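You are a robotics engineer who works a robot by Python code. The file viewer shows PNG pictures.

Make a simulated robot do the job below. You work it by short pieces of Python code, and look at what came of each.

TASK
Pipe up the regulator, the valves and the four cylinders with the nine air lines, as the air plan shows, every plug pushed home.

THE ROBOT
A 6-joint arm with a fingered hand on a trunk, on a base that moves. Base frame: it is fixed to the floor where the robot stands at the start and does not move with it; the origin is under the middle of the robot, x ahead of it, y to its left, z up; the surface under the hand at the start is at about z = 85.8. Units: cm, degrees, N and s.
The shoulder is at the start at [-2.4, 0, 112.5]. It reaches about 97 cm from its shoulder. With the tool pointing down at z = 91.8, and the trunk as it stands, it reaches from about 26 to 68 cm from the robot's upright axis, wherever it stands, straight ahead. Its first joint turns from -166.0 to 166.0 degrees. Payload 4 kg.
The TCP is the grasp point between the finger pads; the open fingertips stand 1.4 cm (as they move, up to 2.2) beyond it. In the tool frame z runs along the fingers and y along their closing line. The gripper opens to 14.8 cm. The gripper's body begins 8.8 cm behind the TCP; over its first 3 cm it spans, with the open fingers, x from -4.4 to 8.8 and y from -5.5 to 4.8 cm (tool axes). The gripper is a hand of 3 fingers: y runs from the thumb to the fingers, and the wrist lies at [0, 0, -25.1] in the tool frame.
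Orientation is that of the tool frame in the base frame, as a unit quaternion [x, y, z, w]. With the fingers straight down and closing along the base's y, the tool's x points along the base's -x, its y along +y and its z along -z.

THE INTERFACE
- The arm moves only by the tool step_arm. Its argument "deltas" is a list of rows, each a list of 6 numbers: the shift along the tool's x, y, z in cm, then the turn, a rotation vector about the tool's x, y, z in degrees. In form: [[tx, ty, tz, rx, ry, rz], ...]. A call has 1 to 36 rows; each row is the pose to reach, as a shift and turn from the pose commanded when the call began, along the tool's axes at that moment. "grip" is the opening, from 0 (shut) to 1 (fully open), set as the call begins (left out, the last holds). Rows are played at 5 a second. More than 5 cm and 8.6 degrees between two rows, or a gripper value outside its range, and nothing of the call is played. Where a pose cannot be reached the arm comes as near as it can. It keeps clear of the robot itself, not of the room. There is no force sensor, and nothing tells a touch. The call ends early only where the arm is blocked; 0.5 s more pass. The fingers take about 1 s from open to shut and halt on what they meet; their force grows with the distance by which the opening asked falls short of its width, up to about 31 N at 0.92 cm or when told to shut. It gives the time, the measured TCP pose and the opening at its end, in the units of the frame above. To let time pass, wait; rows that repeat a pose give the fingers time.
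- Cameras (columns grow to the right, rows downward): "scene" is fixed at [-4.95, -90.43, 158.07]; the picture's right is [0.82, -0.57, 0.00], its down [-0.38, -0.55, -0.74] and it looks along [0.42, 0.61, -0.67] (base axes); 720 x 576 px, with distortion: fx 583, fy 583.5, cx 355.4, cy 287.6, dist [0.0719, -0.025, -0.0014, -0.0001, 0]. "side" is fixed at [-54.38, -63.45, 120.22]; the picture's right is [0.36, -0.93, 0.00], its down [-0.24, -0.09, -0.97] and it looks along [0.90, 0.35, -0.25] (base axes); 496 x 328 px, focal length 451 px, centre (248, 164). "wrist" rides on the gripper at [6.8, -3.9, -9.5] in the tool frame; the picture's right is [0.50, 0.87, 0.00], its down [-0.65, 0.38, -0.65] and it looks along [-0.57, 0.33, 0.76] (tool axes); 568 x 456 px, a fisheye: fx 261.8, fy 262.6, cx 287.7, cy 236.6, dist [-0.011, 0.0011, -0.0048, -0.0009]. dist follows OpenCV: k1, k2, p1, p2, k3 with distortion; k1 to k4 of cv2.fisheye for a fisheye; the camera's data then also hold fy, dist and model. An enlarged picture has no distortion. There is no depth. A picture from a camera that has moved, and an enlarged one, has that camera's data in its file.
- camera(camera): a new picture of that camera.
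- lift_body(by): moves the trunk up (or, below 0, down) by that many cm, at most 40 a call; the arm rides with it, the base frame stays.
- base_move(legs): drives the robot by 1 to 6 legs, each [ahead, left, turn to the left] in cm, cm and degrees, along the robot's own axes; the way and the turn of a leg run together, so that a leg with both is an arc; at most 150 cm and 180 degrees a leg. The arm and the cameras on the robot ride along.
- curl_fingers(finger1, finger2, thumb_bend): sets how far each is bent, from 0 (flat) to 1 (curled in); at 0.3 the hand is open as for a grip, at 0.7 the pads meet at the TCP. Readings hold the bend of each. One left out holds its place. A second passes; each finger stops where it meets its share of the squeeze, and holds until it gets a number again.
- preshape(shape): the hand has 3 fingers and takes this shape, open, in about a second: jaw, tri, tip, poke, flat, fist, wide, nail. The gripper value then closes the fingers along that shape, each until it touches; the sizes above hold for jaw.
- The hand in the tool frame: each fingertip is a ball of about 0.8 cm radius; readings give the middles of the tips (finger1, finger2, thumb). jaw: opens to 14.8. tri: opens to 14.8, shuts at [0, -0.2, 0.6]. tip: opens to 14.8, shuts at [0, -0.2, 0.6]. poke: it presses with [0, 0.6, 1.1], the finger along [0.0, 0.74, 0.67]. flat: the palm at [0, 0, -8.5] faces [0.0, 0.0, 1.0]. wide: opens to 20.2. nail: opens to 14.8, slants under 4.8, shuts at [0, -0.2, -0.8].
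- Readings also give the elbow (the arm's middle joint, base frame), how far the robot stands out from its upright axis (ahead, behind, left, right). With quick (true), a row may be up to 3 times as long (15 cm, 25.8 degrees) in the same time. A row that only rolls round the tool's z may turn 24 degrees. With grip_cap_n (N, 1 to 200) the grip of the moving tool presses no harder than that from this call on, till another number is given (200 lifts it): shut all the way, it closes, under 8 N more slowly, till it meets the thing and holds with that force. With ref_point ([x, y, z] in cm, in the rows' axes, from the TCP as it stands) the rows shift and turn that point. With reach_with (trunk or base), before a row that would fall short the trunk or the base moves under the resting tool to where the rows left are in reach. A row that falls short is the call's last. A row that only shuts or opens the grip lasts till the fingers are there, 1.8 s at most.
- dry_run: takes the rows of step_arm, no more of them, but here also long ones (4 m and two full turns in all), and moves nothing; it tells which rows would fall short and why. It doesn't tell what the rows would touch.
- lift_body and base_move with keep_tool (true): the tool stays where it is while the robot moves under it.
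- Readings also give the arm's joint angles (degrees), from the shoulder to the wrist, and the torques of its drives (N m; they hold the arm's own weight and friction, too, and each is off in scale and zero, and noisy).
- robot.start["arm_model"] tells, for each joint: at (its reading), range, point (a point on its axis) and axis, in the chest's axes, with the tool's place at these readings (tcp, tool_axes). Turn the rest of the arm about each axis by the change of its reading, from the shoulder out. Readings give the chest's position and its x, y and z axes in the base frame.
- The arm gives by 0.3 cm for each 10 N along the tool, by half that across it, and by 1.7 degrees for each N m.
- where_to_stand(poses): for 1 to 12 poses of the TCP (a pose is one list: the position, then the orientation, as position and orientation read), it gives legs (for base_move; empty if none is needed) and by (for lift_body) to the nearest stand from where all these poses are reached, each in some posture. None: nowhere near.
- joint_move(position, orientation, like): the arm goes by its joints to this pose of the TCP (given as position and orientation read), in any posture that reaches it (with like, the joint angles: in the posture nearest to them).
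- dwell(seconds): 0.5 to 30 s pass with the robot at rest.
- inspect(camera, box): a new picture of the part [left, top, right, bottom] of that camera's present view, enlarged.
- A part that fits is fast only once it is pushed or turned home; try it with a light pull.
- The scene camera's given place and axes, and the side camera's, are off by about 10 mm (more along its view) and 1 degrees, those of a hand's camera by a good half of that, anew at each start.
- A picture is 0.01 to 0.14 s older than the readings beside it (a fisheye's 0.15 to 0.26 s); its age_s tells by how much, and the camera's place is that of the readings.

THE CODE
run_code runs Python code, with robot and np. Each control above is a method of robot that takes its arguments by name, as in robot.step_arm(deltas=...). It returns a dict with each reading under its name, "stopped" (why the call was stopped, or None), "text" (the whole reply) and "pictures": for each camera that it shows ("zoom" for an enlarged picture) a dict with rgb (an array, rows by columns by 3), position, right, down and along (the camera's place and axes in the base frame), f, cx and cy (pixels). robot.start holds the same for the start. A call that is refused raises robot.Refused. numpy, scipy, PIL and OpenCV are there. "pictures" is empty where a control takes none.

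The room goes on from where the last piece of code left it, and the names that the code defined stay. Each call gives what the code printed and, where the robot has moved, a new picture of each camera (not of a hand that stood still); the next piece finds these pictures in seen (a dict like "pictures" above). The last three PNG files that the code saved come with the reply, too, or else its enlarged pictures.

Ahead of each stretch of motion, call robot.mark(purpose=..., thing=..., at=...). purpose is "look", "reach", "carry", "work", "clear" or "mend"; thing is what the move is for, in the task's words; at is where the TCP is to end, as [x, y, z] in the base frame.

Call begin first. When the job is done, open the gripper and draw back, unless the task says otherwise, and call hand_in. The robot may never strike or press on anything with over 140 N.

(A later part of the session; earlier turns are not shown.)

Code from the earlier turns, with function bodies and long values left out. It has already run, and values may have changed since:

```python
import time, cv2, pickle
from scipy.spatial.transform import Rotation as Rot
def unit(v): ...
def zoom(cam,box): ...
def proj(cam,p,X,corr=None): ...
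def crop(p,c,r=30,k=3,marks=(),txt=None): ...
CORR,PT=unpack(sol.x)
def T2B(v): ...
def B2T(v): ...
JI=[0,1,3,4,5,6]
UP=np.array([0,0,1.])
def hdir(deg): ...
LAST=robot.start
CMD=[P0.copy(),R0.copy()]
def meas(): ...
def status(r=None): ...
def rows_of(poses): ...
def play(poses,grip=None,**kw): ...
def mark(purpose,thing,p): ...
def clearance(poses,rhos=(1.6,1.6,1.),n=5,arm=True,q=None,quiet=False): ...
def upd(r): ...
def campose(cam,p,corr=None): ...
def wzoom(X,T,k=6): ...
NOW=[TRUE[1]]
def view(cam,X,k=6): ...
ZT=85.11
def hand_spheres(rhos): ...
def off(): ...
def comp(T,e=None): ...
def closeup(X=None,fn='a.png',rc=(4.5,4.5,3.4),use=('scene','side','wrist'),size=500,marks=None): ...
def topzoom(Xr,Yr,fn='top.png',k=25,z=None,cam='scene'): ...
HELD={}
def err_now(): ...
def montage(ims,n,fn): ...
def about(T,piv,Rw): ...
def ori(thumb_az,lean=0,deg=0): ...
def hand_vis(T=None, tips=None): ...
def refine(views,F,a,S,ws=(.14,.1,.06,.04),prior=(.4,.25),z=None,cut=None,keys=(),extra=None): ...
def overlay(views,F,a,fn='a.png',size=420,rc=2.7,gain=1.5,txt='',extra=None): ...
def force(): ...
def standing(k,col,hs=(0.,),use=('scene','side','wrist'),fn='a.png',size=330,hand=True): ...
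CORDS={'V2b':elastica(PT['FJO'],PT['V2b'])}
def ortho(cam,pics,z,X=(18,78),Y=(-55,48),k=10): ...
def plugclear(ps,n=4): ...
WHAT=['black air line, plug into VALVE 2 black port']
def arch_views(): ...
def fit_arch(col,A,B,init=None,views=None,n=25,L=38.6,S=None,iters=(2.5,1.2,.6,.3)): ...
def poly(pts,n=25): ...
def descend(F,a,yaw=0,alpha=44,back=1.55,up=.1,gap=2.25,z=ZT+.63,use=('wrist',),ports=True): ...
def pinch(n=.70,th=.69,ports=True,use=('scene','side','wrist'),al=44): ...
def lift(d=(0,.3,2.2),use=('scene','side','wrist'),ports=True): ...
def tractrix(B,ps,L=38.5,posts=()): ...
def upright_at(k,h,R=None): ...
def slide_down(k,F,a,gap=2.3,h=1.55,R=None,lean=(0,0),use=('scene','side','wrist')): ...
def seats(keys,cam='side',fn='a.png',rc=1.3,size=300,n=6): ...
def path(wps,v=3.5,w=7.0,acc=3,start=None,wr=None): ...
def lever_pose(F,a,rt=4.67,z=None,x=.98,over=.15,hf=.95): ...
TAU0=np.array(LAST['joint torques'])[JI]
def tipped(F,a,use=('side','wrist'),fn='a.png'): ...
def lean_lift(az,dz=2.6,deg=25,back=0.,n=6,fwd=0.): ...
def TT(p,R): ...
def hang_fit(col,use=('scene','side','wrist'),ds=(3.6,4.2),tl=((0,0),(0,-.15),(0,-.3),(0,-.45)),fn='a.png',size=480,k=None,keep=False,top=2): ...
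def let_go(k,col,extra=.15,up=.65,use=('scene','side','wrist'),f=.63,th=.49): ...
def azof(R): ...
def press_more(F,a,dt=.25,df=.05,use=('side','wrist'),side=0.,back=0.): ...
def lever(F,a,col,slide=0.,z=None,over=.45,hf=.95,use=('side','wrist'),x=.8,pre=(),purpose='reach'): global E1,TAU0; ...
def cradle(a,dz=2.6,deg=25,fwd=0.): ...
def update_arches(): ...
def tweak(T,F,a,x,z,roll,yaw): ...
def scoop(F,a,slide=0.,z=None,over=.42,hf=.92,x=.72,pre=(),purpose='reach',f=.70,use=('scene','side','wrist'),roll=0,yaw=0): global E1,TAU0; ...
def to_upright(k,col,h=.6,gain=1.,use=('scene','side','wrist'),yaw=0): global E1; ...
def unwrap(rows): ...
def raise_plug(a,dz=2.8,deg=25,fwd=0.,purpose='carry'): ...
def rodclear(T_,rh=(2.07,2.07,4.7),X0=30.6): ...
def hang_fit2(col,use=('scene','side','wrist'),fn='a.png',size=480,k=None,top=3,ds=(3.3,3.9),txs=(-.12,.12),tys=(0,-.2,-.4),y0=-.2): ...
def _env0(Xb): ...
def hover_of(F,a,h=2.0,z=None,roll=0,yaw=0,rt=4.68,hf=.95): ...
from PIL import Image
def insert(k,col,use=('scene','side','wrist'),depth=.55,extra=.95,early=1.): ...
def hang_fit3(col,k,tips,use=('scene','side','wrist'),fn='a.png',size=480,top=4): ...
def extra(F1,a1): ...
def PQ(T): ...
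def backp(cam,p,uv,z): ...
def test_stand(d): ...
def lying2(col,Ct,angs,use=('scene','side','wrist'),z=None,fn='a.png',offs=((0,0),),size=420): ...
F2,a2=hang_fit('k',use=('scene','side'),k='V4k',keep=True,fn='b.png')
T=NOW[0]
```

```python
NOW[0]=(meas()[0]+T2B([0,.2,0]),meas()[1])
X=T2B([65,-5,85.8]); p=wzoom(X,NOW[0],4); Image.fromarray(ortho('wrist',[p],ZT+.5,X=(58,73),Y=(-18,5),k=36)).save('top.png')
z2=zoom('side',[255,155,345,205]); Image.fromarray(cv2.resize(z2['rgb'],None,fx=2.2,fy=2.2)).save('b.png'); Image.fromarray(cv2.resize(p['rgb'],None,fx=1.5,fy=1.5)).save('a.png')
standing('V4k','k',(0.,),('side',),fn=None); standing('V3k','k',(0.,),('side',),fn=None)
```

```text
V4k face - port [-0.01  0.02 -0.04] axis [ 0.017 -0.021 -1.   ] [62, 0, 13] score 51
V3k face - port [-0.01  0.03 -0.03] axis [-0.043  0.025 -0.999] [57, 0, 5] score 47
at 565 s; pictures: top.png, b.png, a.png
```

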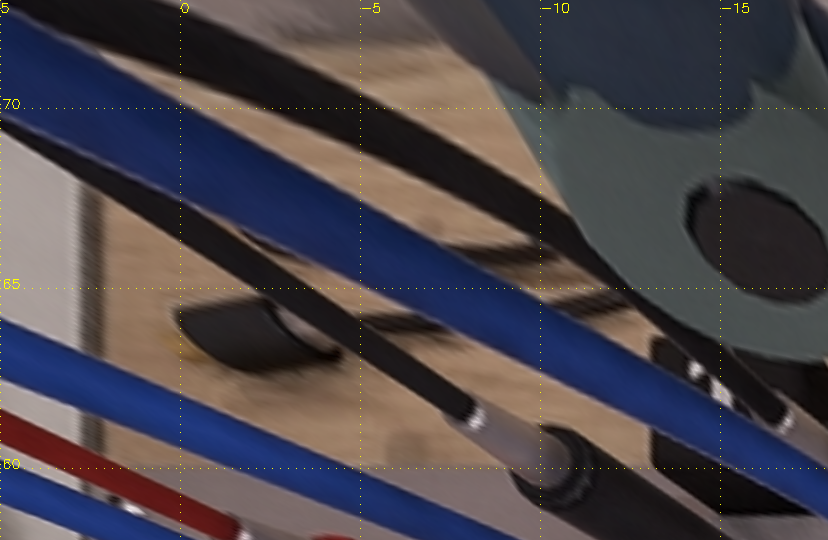

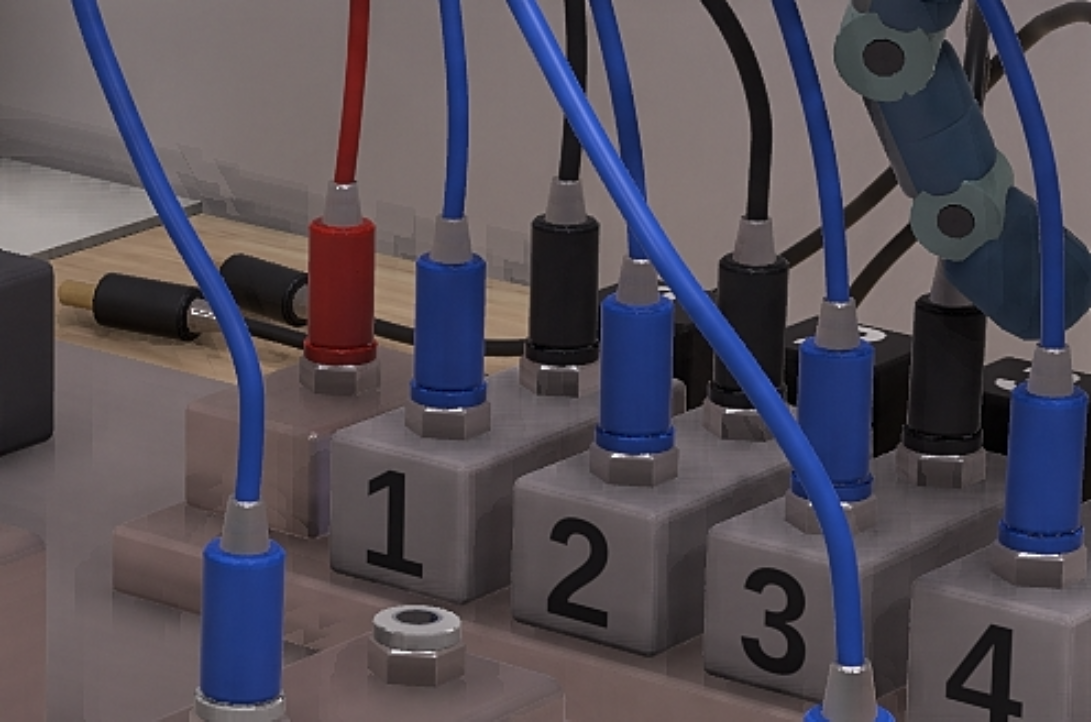

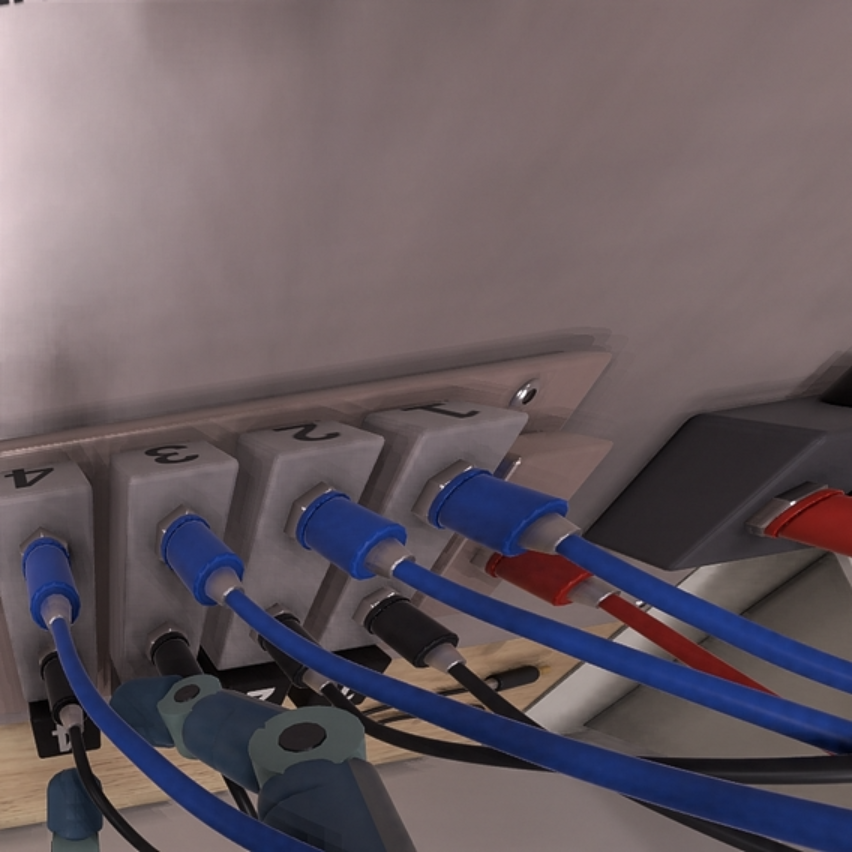

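```python
F8,a8=lying2('k',(63.4,-2.0),(90,96,102),use=('side',),offs=((0,0),(.3,.25),(-.3,-.25)),fn='a.png')
F9,a9=lying2('k',(66.8,-2.0),(80,88),use=('side',),offs=((0,0),(0,.8),(0,-.8),(-.5,0)),fn='b.png')
c9=T2B(np.array([(53.1,-33.9,94.2),(53.8,-33.2,96.8),(56,-31,98.5),(59,-28,97.5),(62,-24.5,94),(64,-20,90),(65.3,-15,86.8),(65.9,-10,85.4),(66.6,-4.2,85.7)])); CORDS['tmp9']=np.array([c9[i]+(c9[i+1]-c9[i])*t for i in range(len(c9)-1) for t in(0,.33,.66)])
F8g,a8g=T2B([63.3,-.75,85.74]),hdir(96)
Hv=hover_of(F8g,a8g,h=1.9); print(B2T(Hv[0]).round(2))
wps=[(CMD[0]+T2B([-.2,-.9,3.3]),CMD[1]),TT((54.5,-36,102.5),ori(-133,-140,9)),TT((59.5,-30,105.5),ori(-160,180,4)),TT((62.5,-19,103.5),ori(-205,180,3)),TT((63.3,-9.5,97),ori(-243,180,3)),TT((63.6,-5.6,92),ori(-260,180,1)),Hv]
ps=path(wps,v=3.2,w=7.5,acc=3); clearance(ps,(2.2,2.2,4.65),n=10)
clearance([hover_of(F8g,a8g,h=-.35)],(1.6,1.6,4.65),n=6,q=np.array([5,50,0,69,3,53,104]))
```

```text
72 [60, 25, 8] front [63.48 -1.15 85.74] dir 97.3
  72 [60, 25, 8] front [63.48 -1.15 85.74] dir 97.4
  39 [59, 18, 0] front [66.44 -2.05 85.74] dir 92.3
  38 [57, 16, 2] front [66.82 -1.99 85.74] dir 79.8
[63.71 -4.68 88.93]
24 rows; clear: [(0.16, 'cordV4b', 'f0_11', 0), (0.44, 'cordtmp9', 'f0_0', 1), (0.55, 'plan', 'f2_8', 22), (0.59, 'cordV3b', 'f0_8', 0), (0.84, 'plugV4k', 'f0_0', 0), (0.9, 'plugV3k', 'f0_2', 0), (0.93, 'wall', 'cam', 23), (1.05, 'cordtmp', 'f0_3', 0), (1.7, 'plugV3b', 'f0_4', 0), (2.38, 'table', 'f0_0', 23)]
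   ik err 0.00 qmin [  6.  22.   0.  68.   1.  34. -94.] qmax [ 41.  49.   0. 108.  27.  62.  97.] max step 12.0 end [ 6. 49.  0. 68.  3. 56. 97.]
1 rows; clear: [(0.14, 'table', 'f0_0', 0), (0.27, 'cordtmp9', 'f0_1', 0), (0.57, 'cordtmp', 'f0_0', 0), (0.93, 'wall', 'cam', 0), (1.2, 'board', 'f1_4', 0), (1.54, 'plan', 'f2_9', 0)]
   ik err 0.00 qmin [ 6. 51.  0. 68.  3. 54. 97.] qmax [ 6. 51.  0. 68.  3. 54. 97.] max step 0 end [ 6. 51.  0. 68.  3. 54. 97.]
at 565 s; pictures: a.png, b.png
```

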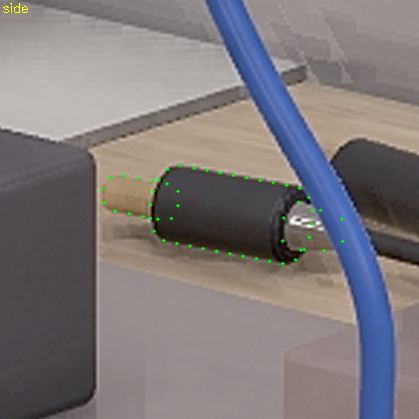

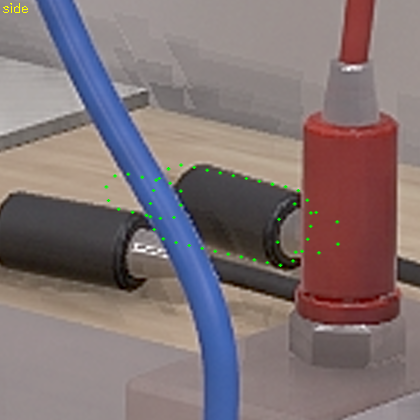

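```python
Hv=hover_of(F8,a8,h=1.9,roll=-3); print(B2T(Hv[0]).round(2),B2T(Hv[1][:,2]).round(3))
wps=[(CMD[0]+T2B([-.3,-.8,3.6]),CMD[1]),TT((54.5,-36,102.8),ori(-133,-140,9)),TT((59.5,-30,105.5),ori(-160,180,4)),TT((62.5,-19.5,103.5),ori(-205,180,3)),TT((63.4,-10.5,97),ori(-243,180,3)),TT((63.8,-6.8,92),ori(-259,180,3)),Hv]
ps=path(wps,v=3.2,w=7.5,acc=3); b,q=clearance(ps,(2.2,2.2,4.65),n=9)
if b['plan'][0]>.9 and b['wall'][0]>.9:
    mark('clear',WHAT[0],ps[4][0]); WHAT[0]='second plug of the black line from VALVE 3'; mark('reach',WHAT[0],Hv[0])
    play(ps+ps[-1:]*2); status(); E1=off(); NOW[0]=meas()
    Ff,af=lying2('k',(63.6,-2.3),(92,97,102),use=('scene','side'),offs=((0,0),),fn='b.png'); Fw_,aw_=lying2('k',(63.6,-2.3),(92,97,102),use=('wrist',),offs=((0,0),(.2,0),(-.2,0))); print(B2T(Ff-Fw_).round(2))
```

```text
[63.96 -5.07 88.93] [ 0.048  0.039 -0.998]
24 rows; clear: [(0.09, 'cordV4b', 'f0_10', 1), (0.55, 'cordV3b', 'f0_8', 0), (0.58, 'cordtmp9', 'f0_0', 1), (0.88, 'plugV3k', 'f0_2', 0), (0.88, 'plugV4k', 'f0_0', 0), (0.93, 'plan', 'f2_8', 23), (1.05, 'cordtmp', 'f0_3', 0), (1.34, 'wall', 'cam', 23), (1.67, 'plugV3b', 'f0_4', 0)]
   ik err 0.00 qmin [  6.  22.   0.  71.   0.  34. -94.] qmax [ 41.  47.   0. 108.  27.  62.  96.] max step 12.0 end [ 6. 47.  0. 71.  3. 51. 96.]
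t 570.7 stopped None TCP(table) [63.97 -5.21 88.9 ] err [ 0.01 -0.15 -0.03] [ 0.01 -0.12  0.07] gap 4.5 bend [0.63, 0.63, 0.49]
   tips [[1.81, 1.03, 0.61], [-1.85, 0.97, 0.57], [-0.01, -4.63, 0.62]] q [6.5, 47.3, 0.0, 70.9, 3.0, 51.0, 95.4] tau [-0.35, -24.0, 0.08, -4.79, 0.01, -0.11, -0.05]
  65 [11, 0, 0, 60, 25, 6] front [63.45 -1.11 85.74] dir 97.0
  62 [9, 0, 0, 60, 27, 9] front [63.29 -1.23 85.76] dir 102.1
  67 [64, 19, 16] front [63.43 -1.31 85.74] dir 98.3
  67 [64, 19, 16] front [63.43 -1.31 85.74] dir 98.3
[ 0.02  0.2  -0.  ]
at 571 s; pictures: scene, wrist, side, b.png, a.png
```

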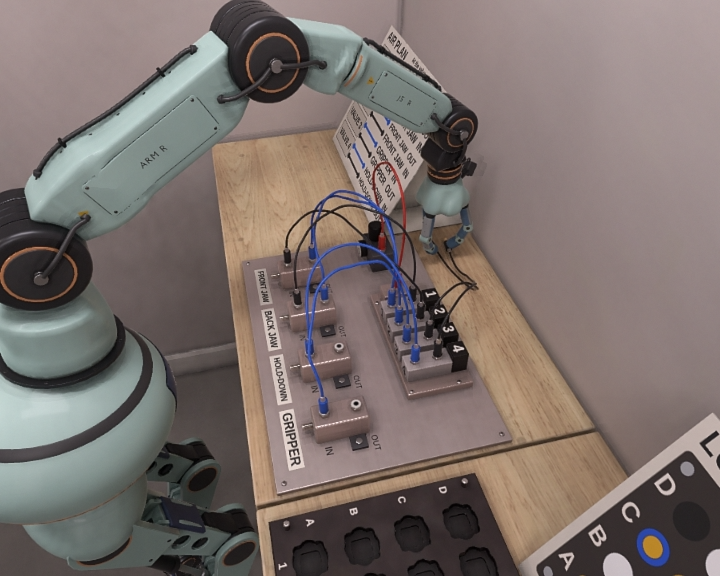

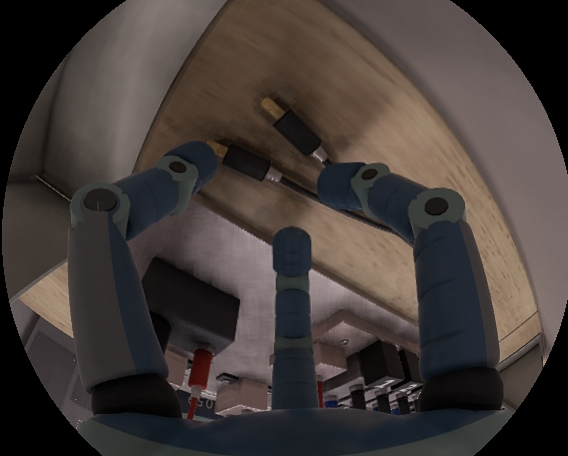

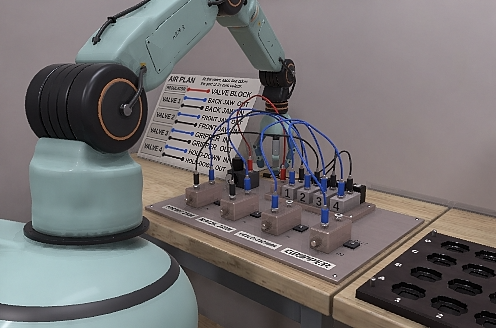

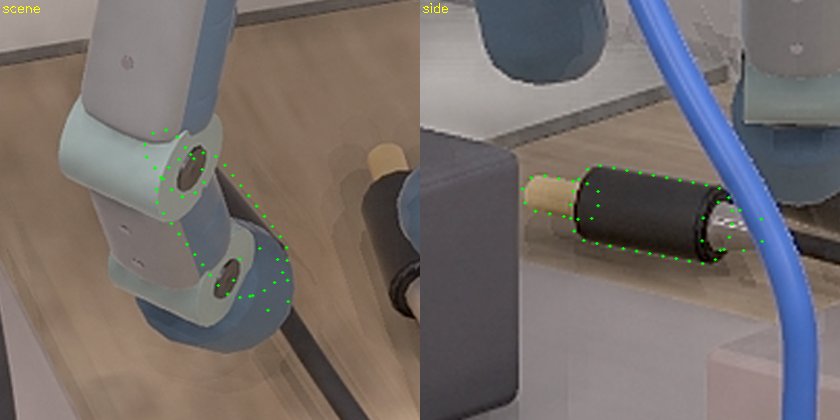

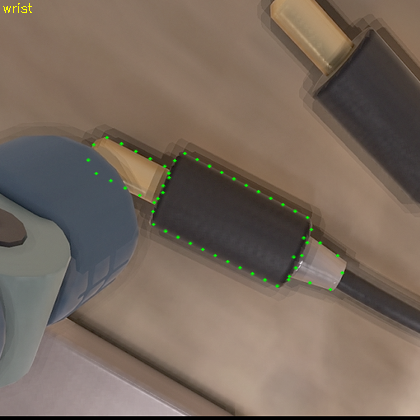

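```python
NOW[0]=(NOW[0][0]+T2B([.02,.18,0]),NOW[0][1])
F8,a8=lying2('k',(63.6,-2.3),(97,),use=('side','wrist'),fn=None); F9,a9=lying2('k',(66.7,-3),(78,84),use=('wrist',),offs=((0,0),(.2,0),(-.2,0)),fn=None)
p=wzoom(T2B([65,-5,85.6]),NOW[0],2.5); i1=ortho('wrist',[p],ZT+.4,X=(60,70),Y=(-14,2),k=50)
z1=zoom('scene',[410,235,500,365]); z2=zoom('side',[290,135,380,200])
Image.fromarray(i1).save('top.png'); montage([cv2.resize(z1['rgb'],None,fx=1.15,fy=1.15),cv2.resize(z2['rgb'],None,fx=1.8,fy=1.8)],2,'b.png')
topzoom((60,70),(-18,2),k=45,z=ZT+.3,fn='a.png')
for rho,tp in ((2.1,[[1.81,1.03,.6],[-1.85,.97,.6]]),(1.55,[[1.35,.78,.6],[-1.35,.78,.6]])):
    T=hover_of(F8,a8,h=-.35,roll=-3); print(rho,B2T(T[0]+np.array(tp)@T[1].T).round(2).tolist())
```

```text
135 [60, 25, 7, 64, 19, 16] front [63.45 -1.12 85.75] dir 98.3
  88 [62, 35, 11] front [66.68 -2.27 85.74] dir 81.9
  71 [56, 34, 10] front [66.7  -2.15 85.74] dir 82.0
2.1 [[65.97, -5.76, 86.14], [62.34, -6.23, 85.95]]
1.55 [[65.48, -5.58, 86.12], [62.81, -5.97, 85.98]]
at 571 s; pictures: top.png, b.png, a.png
```

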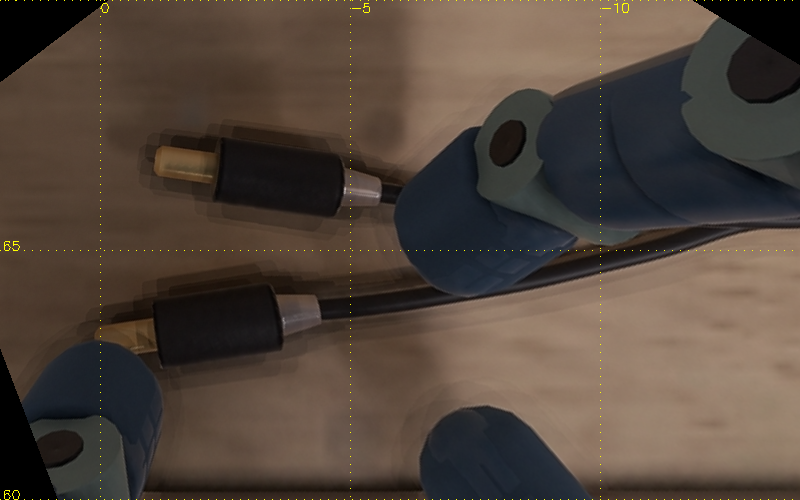

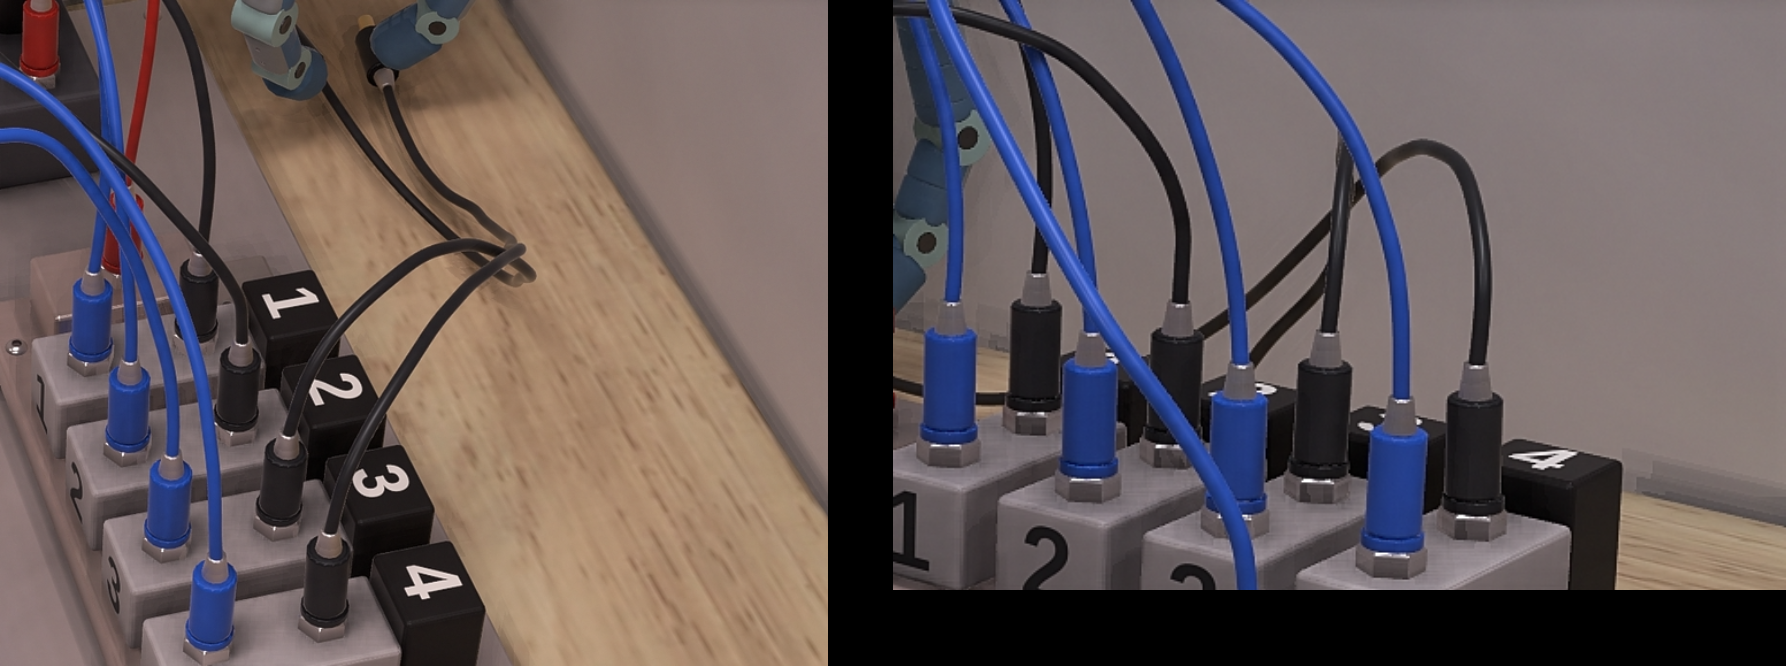

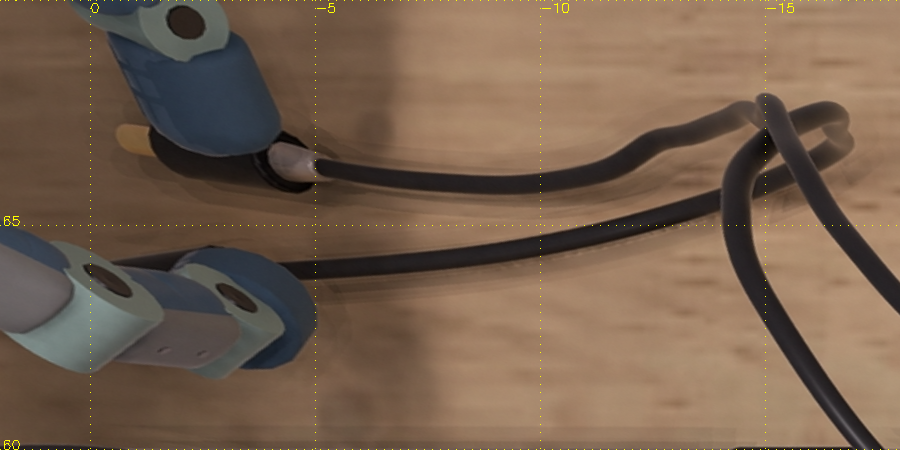

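```python
F9,a9=lying2('k',(66.5,-3.45),(80,83),use=('wrist',),offs=((0,0),),fn=None)
for ro,yw in ((-10,0),(-12,0),(-13.5,0),(-12,2),(-11,3)):
    T=hover_of(F9,a9,h=-.35,roll=ro,yaw=yw,hf=1.05); b,q=clearance([T],(1.4,1.4,4.65),quiet=True); print(ro,yw,sorted([(v[0],k,v[1]) for k,v in b.items() if k!='cordtmp9'])[:4],B2T(T[0]+np.array([[1.2,.7,.6],[-1.2,.7,.6]])@T[1].T).round(2).tolist())
# true outline of the hand camera against the model sphere
T=NOW[0]; cc=T[0]+T[1]@np.array([7.3,-4.2,-10.3]); u=np.linspace(0,2*np.pi,24); ims=[]
for cam in ('scene','side'):
    p=view(cam,cc,6); o,Rc=campose(cam,p); ring=cc+2*(np.outer(np.cos(u),Rc[:,0])+np.outer(np.sin(u),Rc[:,1])); rr=6*p['f']/((cc-o)@Rc)[2]
    ims.append(crop(p,proj(cam,p,cc)[0],r=rr,k=300/rr,marks=[(proj(cam,p,ring),(0,255,0))]))
montage(ims,2,'a.png')
```

```text
86 [63, 35, 12] front [66.68 -2.27 85.74] dir 81.9
  86 [63, 35, 12] front [66.68 -2.27 85.74] dir 81.9
-10 0 [(-0.45, 'wall', 'cam'), (-0.24, 'cordtmp', 'f1_1'), (0.04, 'table', 'f1_0'), (1.27, 'cordVB', 'forearm')] [[67.21, -7.02, 86.37], [64.87, -6.69, 85.95]]
-12 0 [(-0.28, 'cordtmp', 'f1_1'), (-0.03, 'wall', 'cam'), (-0.0, 'table', 'f1_0'), (0.73, 'cordVB', 'forearm')] [[67.21, -7.02, 86.41], [64.88, -6.69, 85.91]]
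-13.5 0 [(-0.32, 'cordtmp', 'f1_1'), (-0.03, 'table', 'f1_0'), (0.29, 'wall', 'cam'), (0.32, 'cordVB', 'forearm')] [[67.2, -7.02, 86.44], [64.89, -6.69, 85.88]]
-12 2 [(-0.21, 'cordtmp', 'f1_1'), (-0.07, 'wall', 'cam'), (-0.0, 'table', 'f1_0'), (0.76, 'cordVB', 'forearm')] [[67.4, -7.01, 86.41], [65.06, -6.75, 85.91]]
-11 3 [(-0.3, 'wall', 'cam'), (-0.13, 'cordtmp', 'f1_1'), (0.02, 'table', 'f1_0'), (1.07, 'cordVB', 'forearm')] [[67.5, -6.99, 86.39], [65.15, -6.78, 85.93]]
at 571 s; pictures: a.png
```

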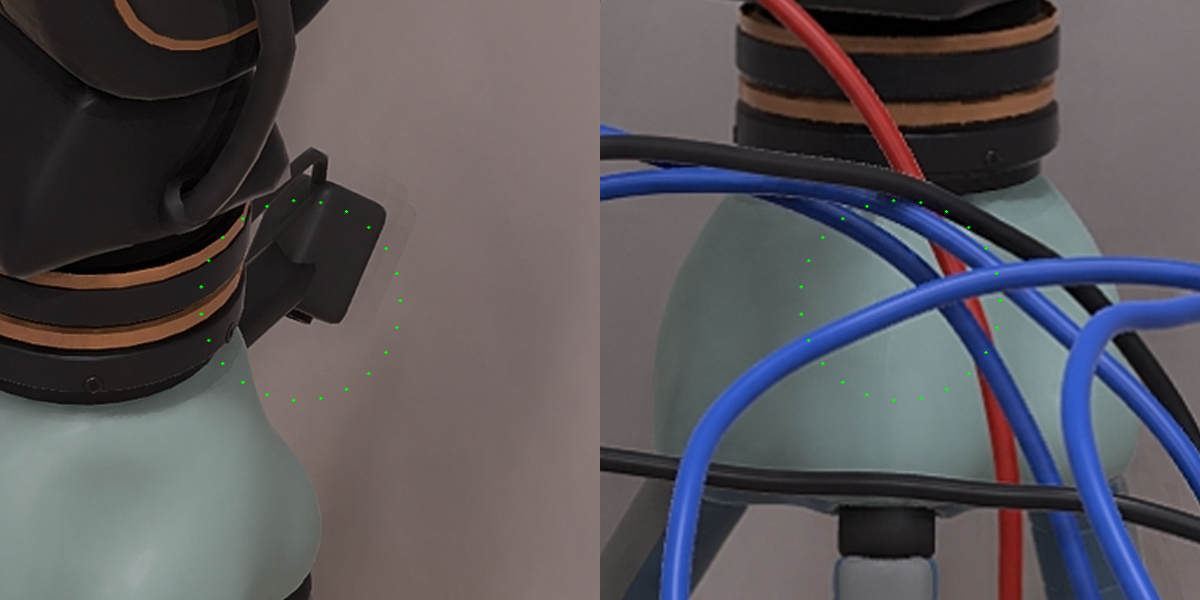

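```python
RZ=Rot.from_euler('z',120,degrees=True).as_matrix()   # virtual tool axes -> real tool axes (finger 1 takes the thumb's part)
def real(T): return T[0],T[1]@RZ.T
def ori1(az,lean=0,deg=0): return ori(az,lean,deg)@RZ.T
_hs0=hand_spheres
def hand_spheres(rhos):
    S,N=_hs0(rhos); return np.vstack([S,[7.9,-4.6,-11.3,1.9]]),N+['cam']
Hv=real(hover_of(F9,a9,h=1.9)); print(B2T(Hv[0]).round(2), B2T(Hv[0]+Hv[1]@np.array([4.05,2.34,.6])).round(2))
wps=[TT((64,-8,90.6),ori(112,-90,5)),TT((64.5,-9.8,91.6),ori(142,-90,5)),TT((65.3,-9,91),ori(175,-90,3)),TT((65.9,-7.2,89.8),ori(194,-90,1)),Hv]
ps=path(wps,v=1.5,w=8.2,acc=3); b,q=clearance(ps,(2.2,2.2,4.65),n=7)
clearance([real(hover_of(F9,a9,h=-.35))],(4.65,1.5,1.5),n=7,q=q)
```

```text
[66.12 -6.18 88.93] [66.79 -1.53 88.48]
17 rows; clear: [(1.0, 'wall', 'cam', 0), (1.04, 'plan', 'f2_8', 0), (1.92, 'cordtmp9', 'f0_0', 0), (2.21, 'cordtmp', 'f1_0', 0), (2.33, 'board', 'f2_0', 16), (2.34, 'table', 'f2_0', 16), (3.5, 'cordVB', 'forearm', 0)]
   ik err 0.00 qmin [  6.  46.   0.  61.   3.  51. -10.] qmax [12. 52.  0. 71.  8. 59. 95.] max step 10.0 end [  8.  52.   0.  61.   3.  59. -10.]
1 rows; clear: [(-0.06, 'cordtmp', 'f2_0', 0), (0.14, 'table', 'f1_0', 0), (0.17, 'cordtmp9', 'f1_0', 0), (1.49, 'wall', 'forearm', 0), (1.91, 'plan', 'cam', 0), (2.33, 'cordVB', 'forearm', 0), (3.47, 'board', 'f2_5', 0)]
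   ik err 0.00 qmin [  8.  54.   0.  61.   3.  57. -10.] qmax [  8.  54.   0.  61.   3.  57. -10.] max step 0 end [  8.  54.   0.  61.   3.  57. -10.]
at 571 s; pictures: none, as the robot has not moved
```

```python
WHAT[0]='second plug of the black line from VALVE 4'; mark('reach',WHAT[0],Hv[0])
play(ps+ps[-1:]); upd(robot.curl_fingers(finger1=.49,finger2=.66,thumb_bend=.66)); status(); E1=off(); NOW[0]=(meas()[0]+T2B([.02,.18,0]),meas()[1])
Fw_,aw_=lying2('k',(66.5,-3.45),(78,82,86),use=('wrist',),offs=((0,0),(.2,0),(-.2,0)))
Fw8,aw8=lying2('k',(63.6,-2.3),(98,),use=('wrist',),offs=((0,0),(.2,0),(-.2,0)),fn=None); print('offset by the other plug',B2T(F8-Fw8).round(2),'by this',B2T(F9-Fw_).round(2))
p=wzoom(T2B([65.5,-5,85.6]),NOW[0],2.5); Image.fromarray(ortho('wrist',[p],ZT+.4,X=(60,70),Y=(-14,2),k=50)).save('top.png')
```

```text
t 575.6 stopped None TCP(table) [66.09 -6.29 88.98] err [-0.03 -0.11  0.05] [-0.01  0.21  0.24] gap 4.06 bend [0.49, 0.66, 0.66]
   tips [[4.0, 2.36, 0.63], [-1.29, 0.71, 0.53], [0.07, -1.6, 0.56]] q [7.9, 52.2, 0.0, 60.6, 3.3, 59.2, -10.5] tau [-0.27, -25.53, -0.39, -5.08, 0.09, -0.04, -0.05]
  78 [65, 28, 14] front [66.74 -2.43 85.73] dir 81.8
  73 [65, 28, 14] front [66.73 -2.43 85.73] dir 82.2
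  91 [64, 36, 14] front [63.5  -1.26 85.74] dir 98.6
  91 [64, 36, 14] front [63.5  -1.26 85.75] dir 98.8
offset by the other plug [-0.05  0.14  0.01] by this [-0.06  0.15  0.01]
at 576 s; pictures: scene, wrist, side, a.png, top.png
```

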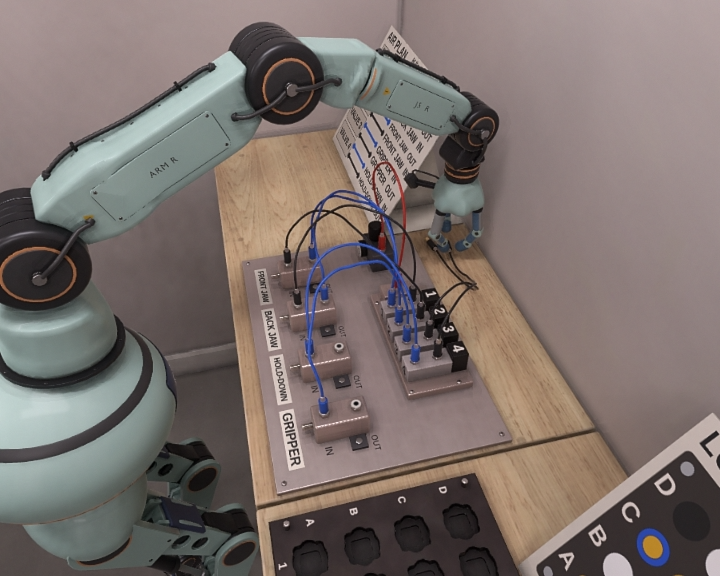

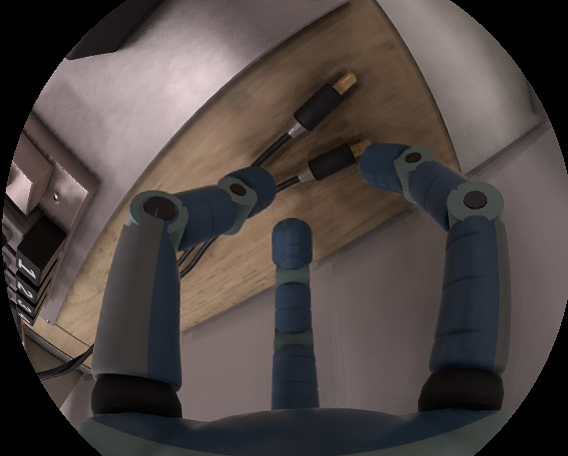

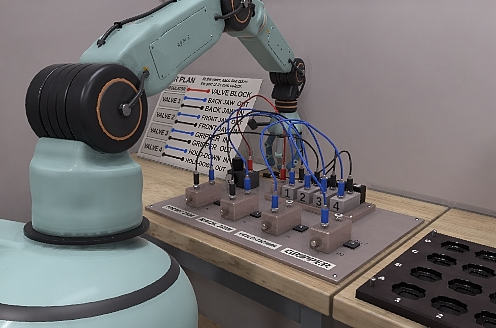

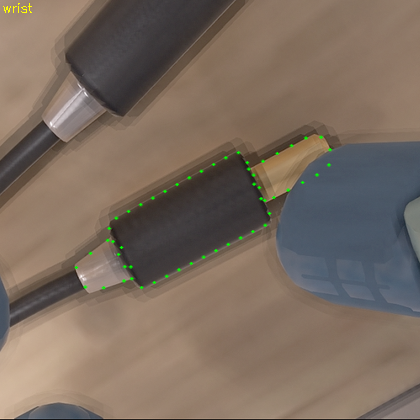

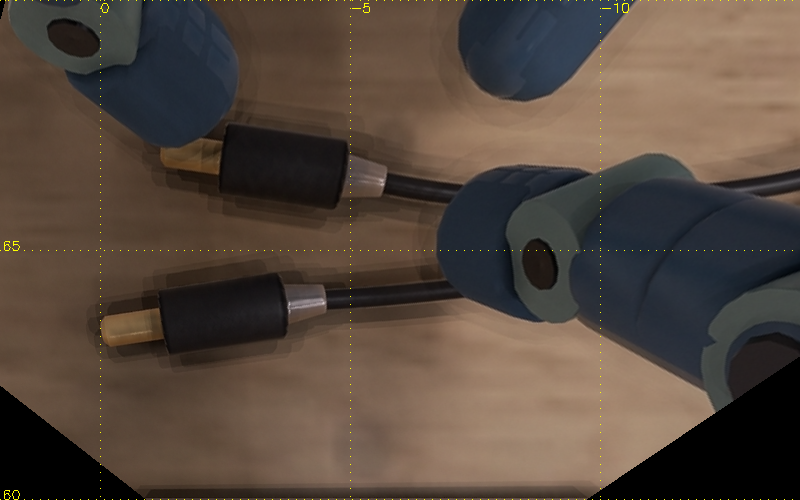

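```python
NOW[0]=(NOW[0][0]+T2B([-.055,.145,0]),NOW[0][1]); F9,a9=lying2('k',(66.5,-3.45),(82,),use=('wrist',),fn=None)
def scoop1(F,a,over=.45,x=.7,hf=.93,f=.70):
    global E1,TAU0
    E1=err_now(); tp=np.array(LAST['fingertips'][0])@RZ; rt=-tp[1]; TAU0=np.array(LAST['joint torques'])[JI]
    def LP(o):
        p,R=real(lever_pose(F,a,rt=rt,x=x,over=over,hf=hf)); p=p-R@RZ@np.array([tp[0]*.5,0,0]); return comp((p+[0,0,over-o],R),E1)
    ps=path([LP(-.45)],v=1.2,w=5,acc=1.5)+[LP(-.1),LP(over*.3),LP(over*.7),LP(over),LP(over)]
    mark('reach',WHAT[0],ps[-1][0]); r0=robot.step_arm(deltas=rows_of(ps),grip_cap_n=200); r1=robot.curl_fingers(finger2=f,thumb_bend=f)
    CMD[0],CMD[1]=ps[-1][0].copy(),ps[-1][1].copy(); print(r0['stopped'],'pressed',r0['fingertips']); upd(r1); print('force',force(),LAST['fingertips'])
    NOW[0]=(meas()[0]+T2B([-.03,.3,0]),meas()[1]); return tipped(F,a,use=('scene','wrist'))
F,a=scoop1(F9,a9)
```

```text
76 [65, 28, 14] front [66.67 -2.28 85.75] dir 82.2
None pressed [[4.11, 2.28, 0.67], [-1.29, 0.71, 0.53], [-0.03, -1.54, 0.56]]
force [ 0.2  0.5 -0.1] [[3.84, 2.38, 0.54], [-0.82, 0.52, 0.61], [-0.03, -0.9, 0.6]]
  60 [39, 0, 0, 35, 3, 7] [67.12 -2.7  85.53] pitch 16.4
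tips along [ 0.76 -3.84 -4.04] side [-0.35  0.93 -0.68] up [ 0.96 -0.59 -0.65] z [86.24 86.05 86.06]
at 579 s; pictures: scene, wrist, side, a.png
```

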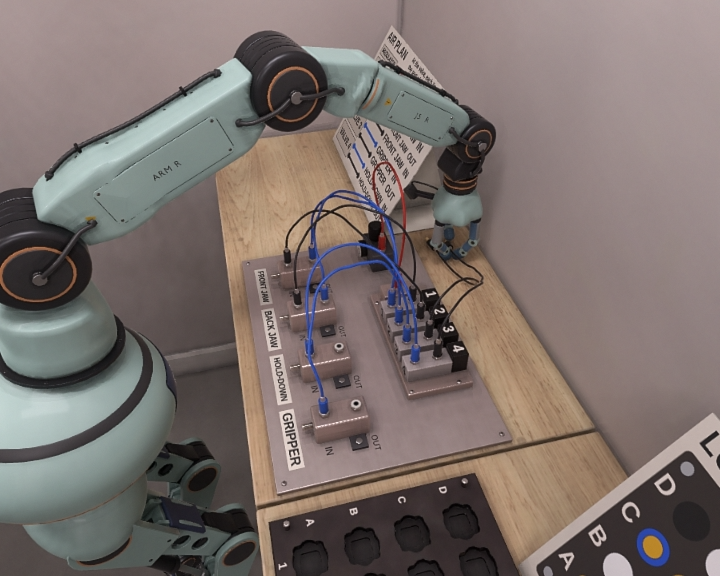

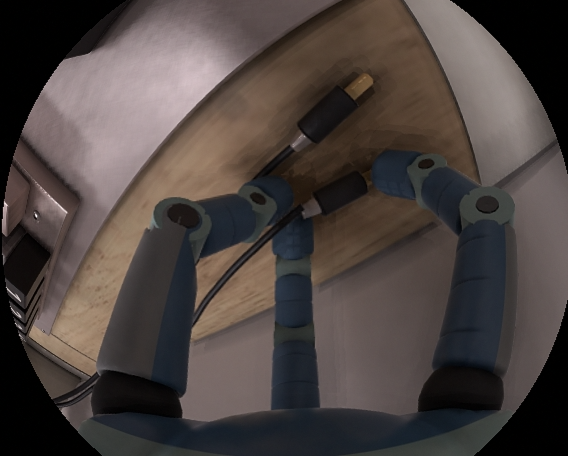

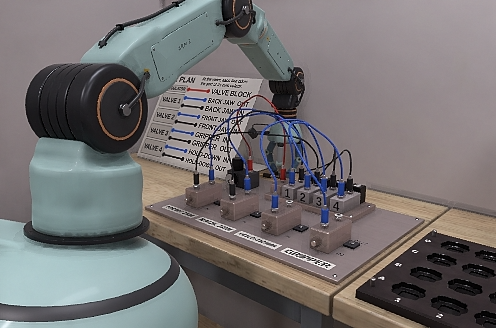

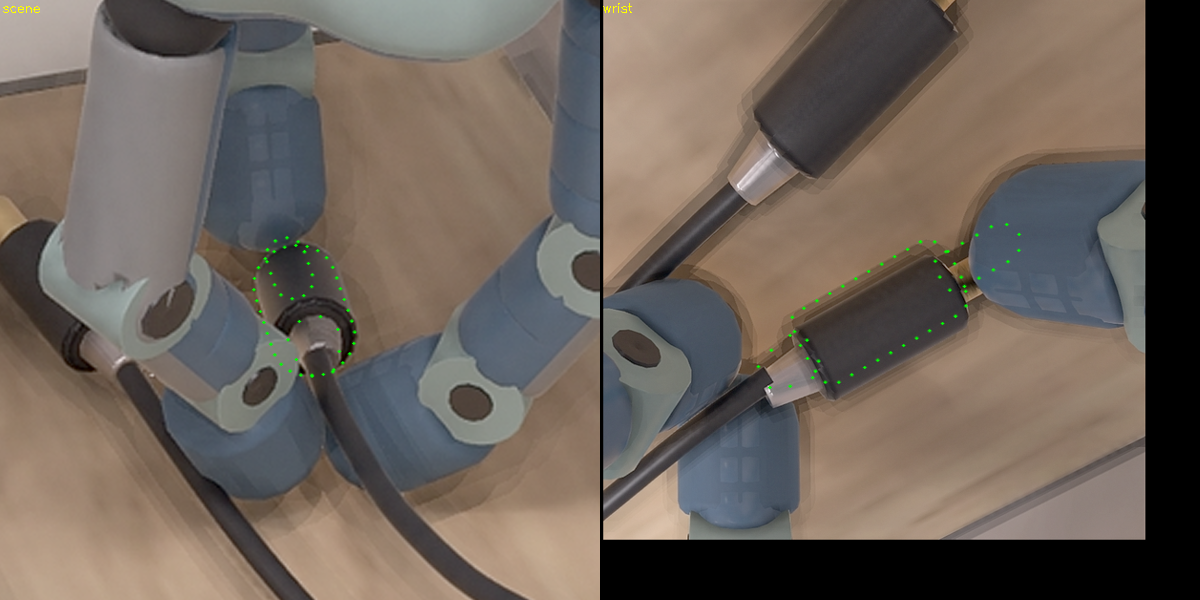

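```python
def lean_lift1(az,dz=2.6,deg=25,n=6,fwd=0.):
    piv=CMD[0]+CMD[1]@RZ@np.array([0,.4,0.]); out=[]
    for t in np.linspace(0,1,n+1)[1:]:
        s=t*t*(3-2*t); s2=np.clip((t-.12)/.88,0,1); s2=s2*s2*(3-2*s2)
        p,R=about((CMD[0],CMD[1]),piv,Rot.from_rotvec(np.cross(UP,hdir(az+180))*np.radians(deg*s2)).as_matrix())
        out.append((p+UP*dz*(.35*t+.65*s)+hdir(az)*fwd*s,R))
    return out
CORDS.pop('tmp9',None)
ps=lean_lift1(86,3.3,26,fwd=-.4); b,q=clearance(ps,(4.6,.9,.9),n=6)
if b['wall'][0]>.8 and b['cordVB'][0]>.5 and b['plan'][0]>.8:
    mark('carry',WHAT[0],ps[-1][0]); play(ps+ps[-1:]); NOW[0]=(meas()[0]+T2B([-.03,.3,0]),meas()[1]); status(); closeup(NOW[0][0]+NOW[0][1][:,2]*1.5,rc=(5,5,4.5))
```

```text
6 rows; clear: [(0.43, 'table', 'f2_0', 0), (0.55, 'cordtmp', 'f2_1', 0), (1.48, 'wall', 'forearm', 0), (2.07, 'plan', 'cam', 0), (2.49, 'cordVB', 'forearm', 0), (3.99, 'board', 'f2_5', 0)]
   ik err 0.00 qmin [  8.  50.   0.  61.   3.  54. -40.] qmax [ 17.  54.   0.  70.  36.  57. -10.] max step 10.0 end [ 17.  50.   0.  70.  36.  55. -40.]
t 581.0 stopped None TCP(table) [66.26 -6.95 90.23] err [ 0.11 -0.1   0.16] [ 0.01 -0.28  0.25] gap 3.67 bend [0.49, 0.69, 0.7]
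   tips [[4.02, 2.41, 0.53], [-0.82, 0.52, 0.61], [-0.03, -0.9, 0.6]] q [17.7, 49.5, 0.0, 69.4, 36.2, 55.3, -39.9] tau [0.19, -24.25, -0.35, -4.98, 0.54, 0.08, -0.05]
at 581 s; pictures: scene, wrist, side, a.png
```

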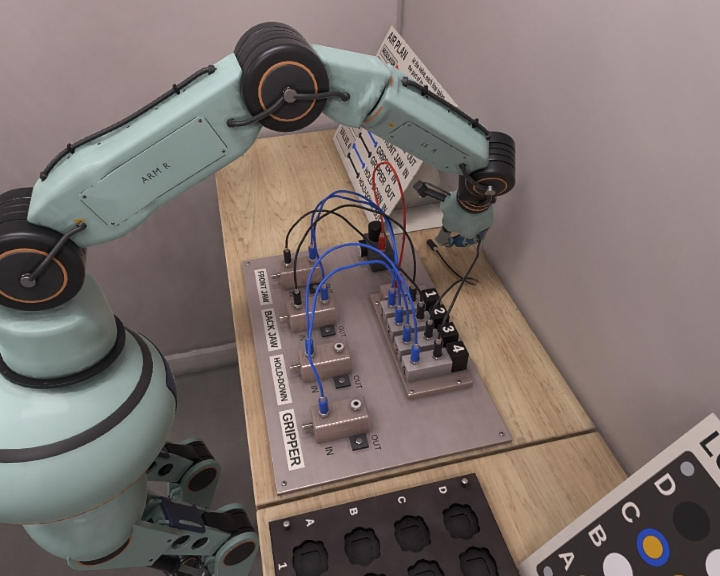

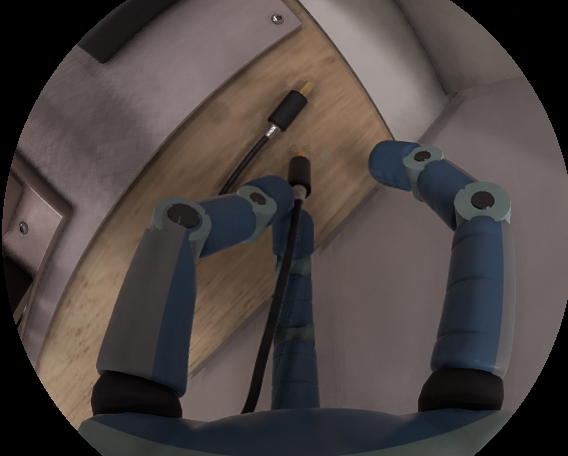

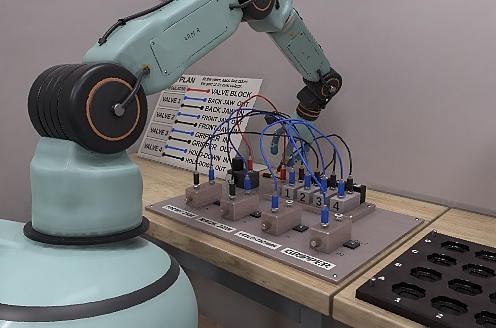

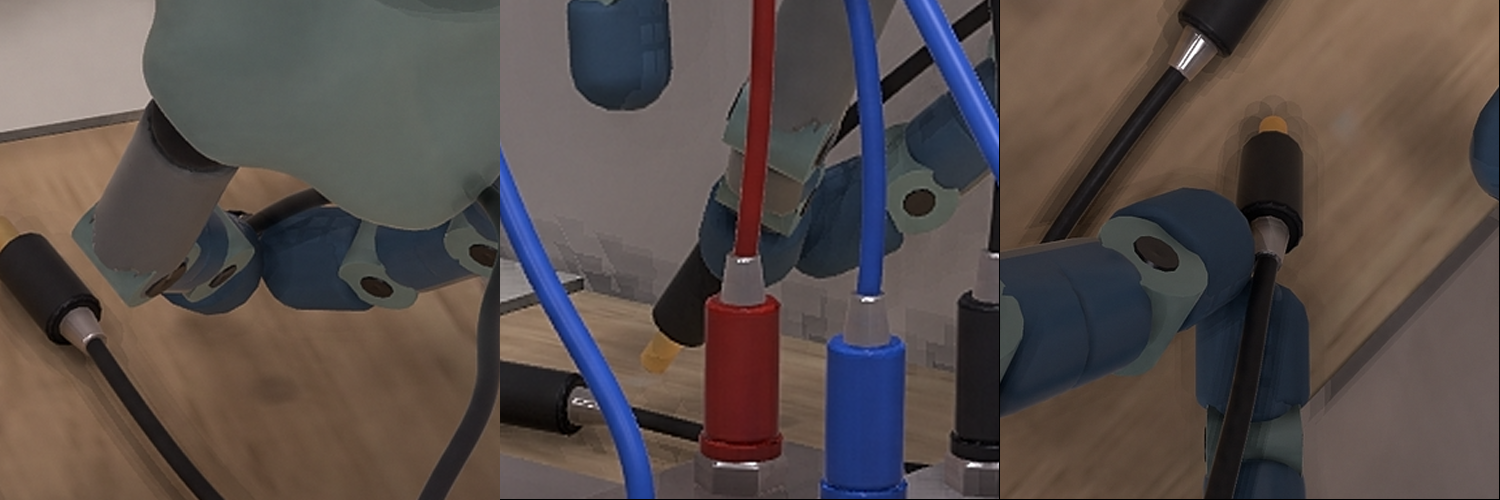

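```python
def hang_fit4(col,use=('scene','side','wrist'),fn='a.png',size=480,k=None,top=3,ds=(3.2,3.7),sl=((0,0),(.25,0),(-.25,0),(0,.25),(0,-.25),(.25,-.25),(.25,.25),(.45,0)),tc=None,w=.35):
    T=NOW[0]; c=T[0]+T[1]@np.array([.2,-.1,3.1]); views=[(cam,view(cam,c,6 if cam!='wrist' else 4.5)) for cam in use]; S=hand_vis(); rs=[]; tc=np.array(LAST['fingertips']).mean(0) if tc is None else np.array(tc,float)
    def extra(F1,a1):
        B=(F1-a1*3.18-T[0])@T[1]; return (B[:2]-tc[:2])/w
    for d in ds:
        for tx,ty in sl:
            a0=unit(np.array([tx,ty,1.])); F1,a1,inf=refine(views,T[0]+T[1]@(tc+a0*d),T[1]@a0,S,ws=(.3,.2,.12,.07,.05),extra=extra); rs.append((inf['score'],F1,a1,inf['n']))
    rs.sort(key=lambda t:-t[0])
    for s_,F1,a1,nn in rs[:top]: print('  %.0f'%s_,nn,'tip',B2T(F1+a1*1.19-(PT[k] if k else 0)).round(2),'axis',B2T(a1).round(3),'F',((F1-T[0])@T[1]).round(2),(a1@T[1]).round(2),'boot',((F1-a1*3.18-T[0])@T[1]).round(2))
    sc,F,a,_=rs[0]; HELD.update(F=(F-T[0])@T[1],a=a@T[1],Fw=F,aw=a,score=sc); overlay(views,F,a,fn,size,rc=3.4,gain=1.4,extra=PT[k][None] if k else None); return F,a
F,a=hang_fit4('k',use=('side','wrist'),tc=(.4,-.1,.6),ds=(3.3,3.8),sl=((.25,-.2),(.4,-.2),(.25,0),(.15,-.35)),w=.6)
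```

```text
80 [37, 24, 0, 50, 16, 3] tip [66.17 -3.45 85.96] axis [-0.042  0.585 -0.81 ] F [0.74 0.13 4.08] [ 0.17 -0.01  0.98] boot [0.19 0.18 0.95]
  40 [39, 19, 0, 43, 4, 2] tip [65.97 -3.35 85.77] axis [-0.136  0.581 -0.802] F [0.78 0.04 4.3 ] [ 0.21 -0.1   0.97] boot [0.11 0.36 1.21]
  36 [35, 22, 0, 2, 8, 7] tip [64.29 -4.48 85.89] axis [-0.512  0.299 -0.805] F [ 0.65 -1.33  3.78] [ 0.12 -0.54  0.83] boot [0.27 0.39 1.14]
at 581 s; pictures: a.png
```

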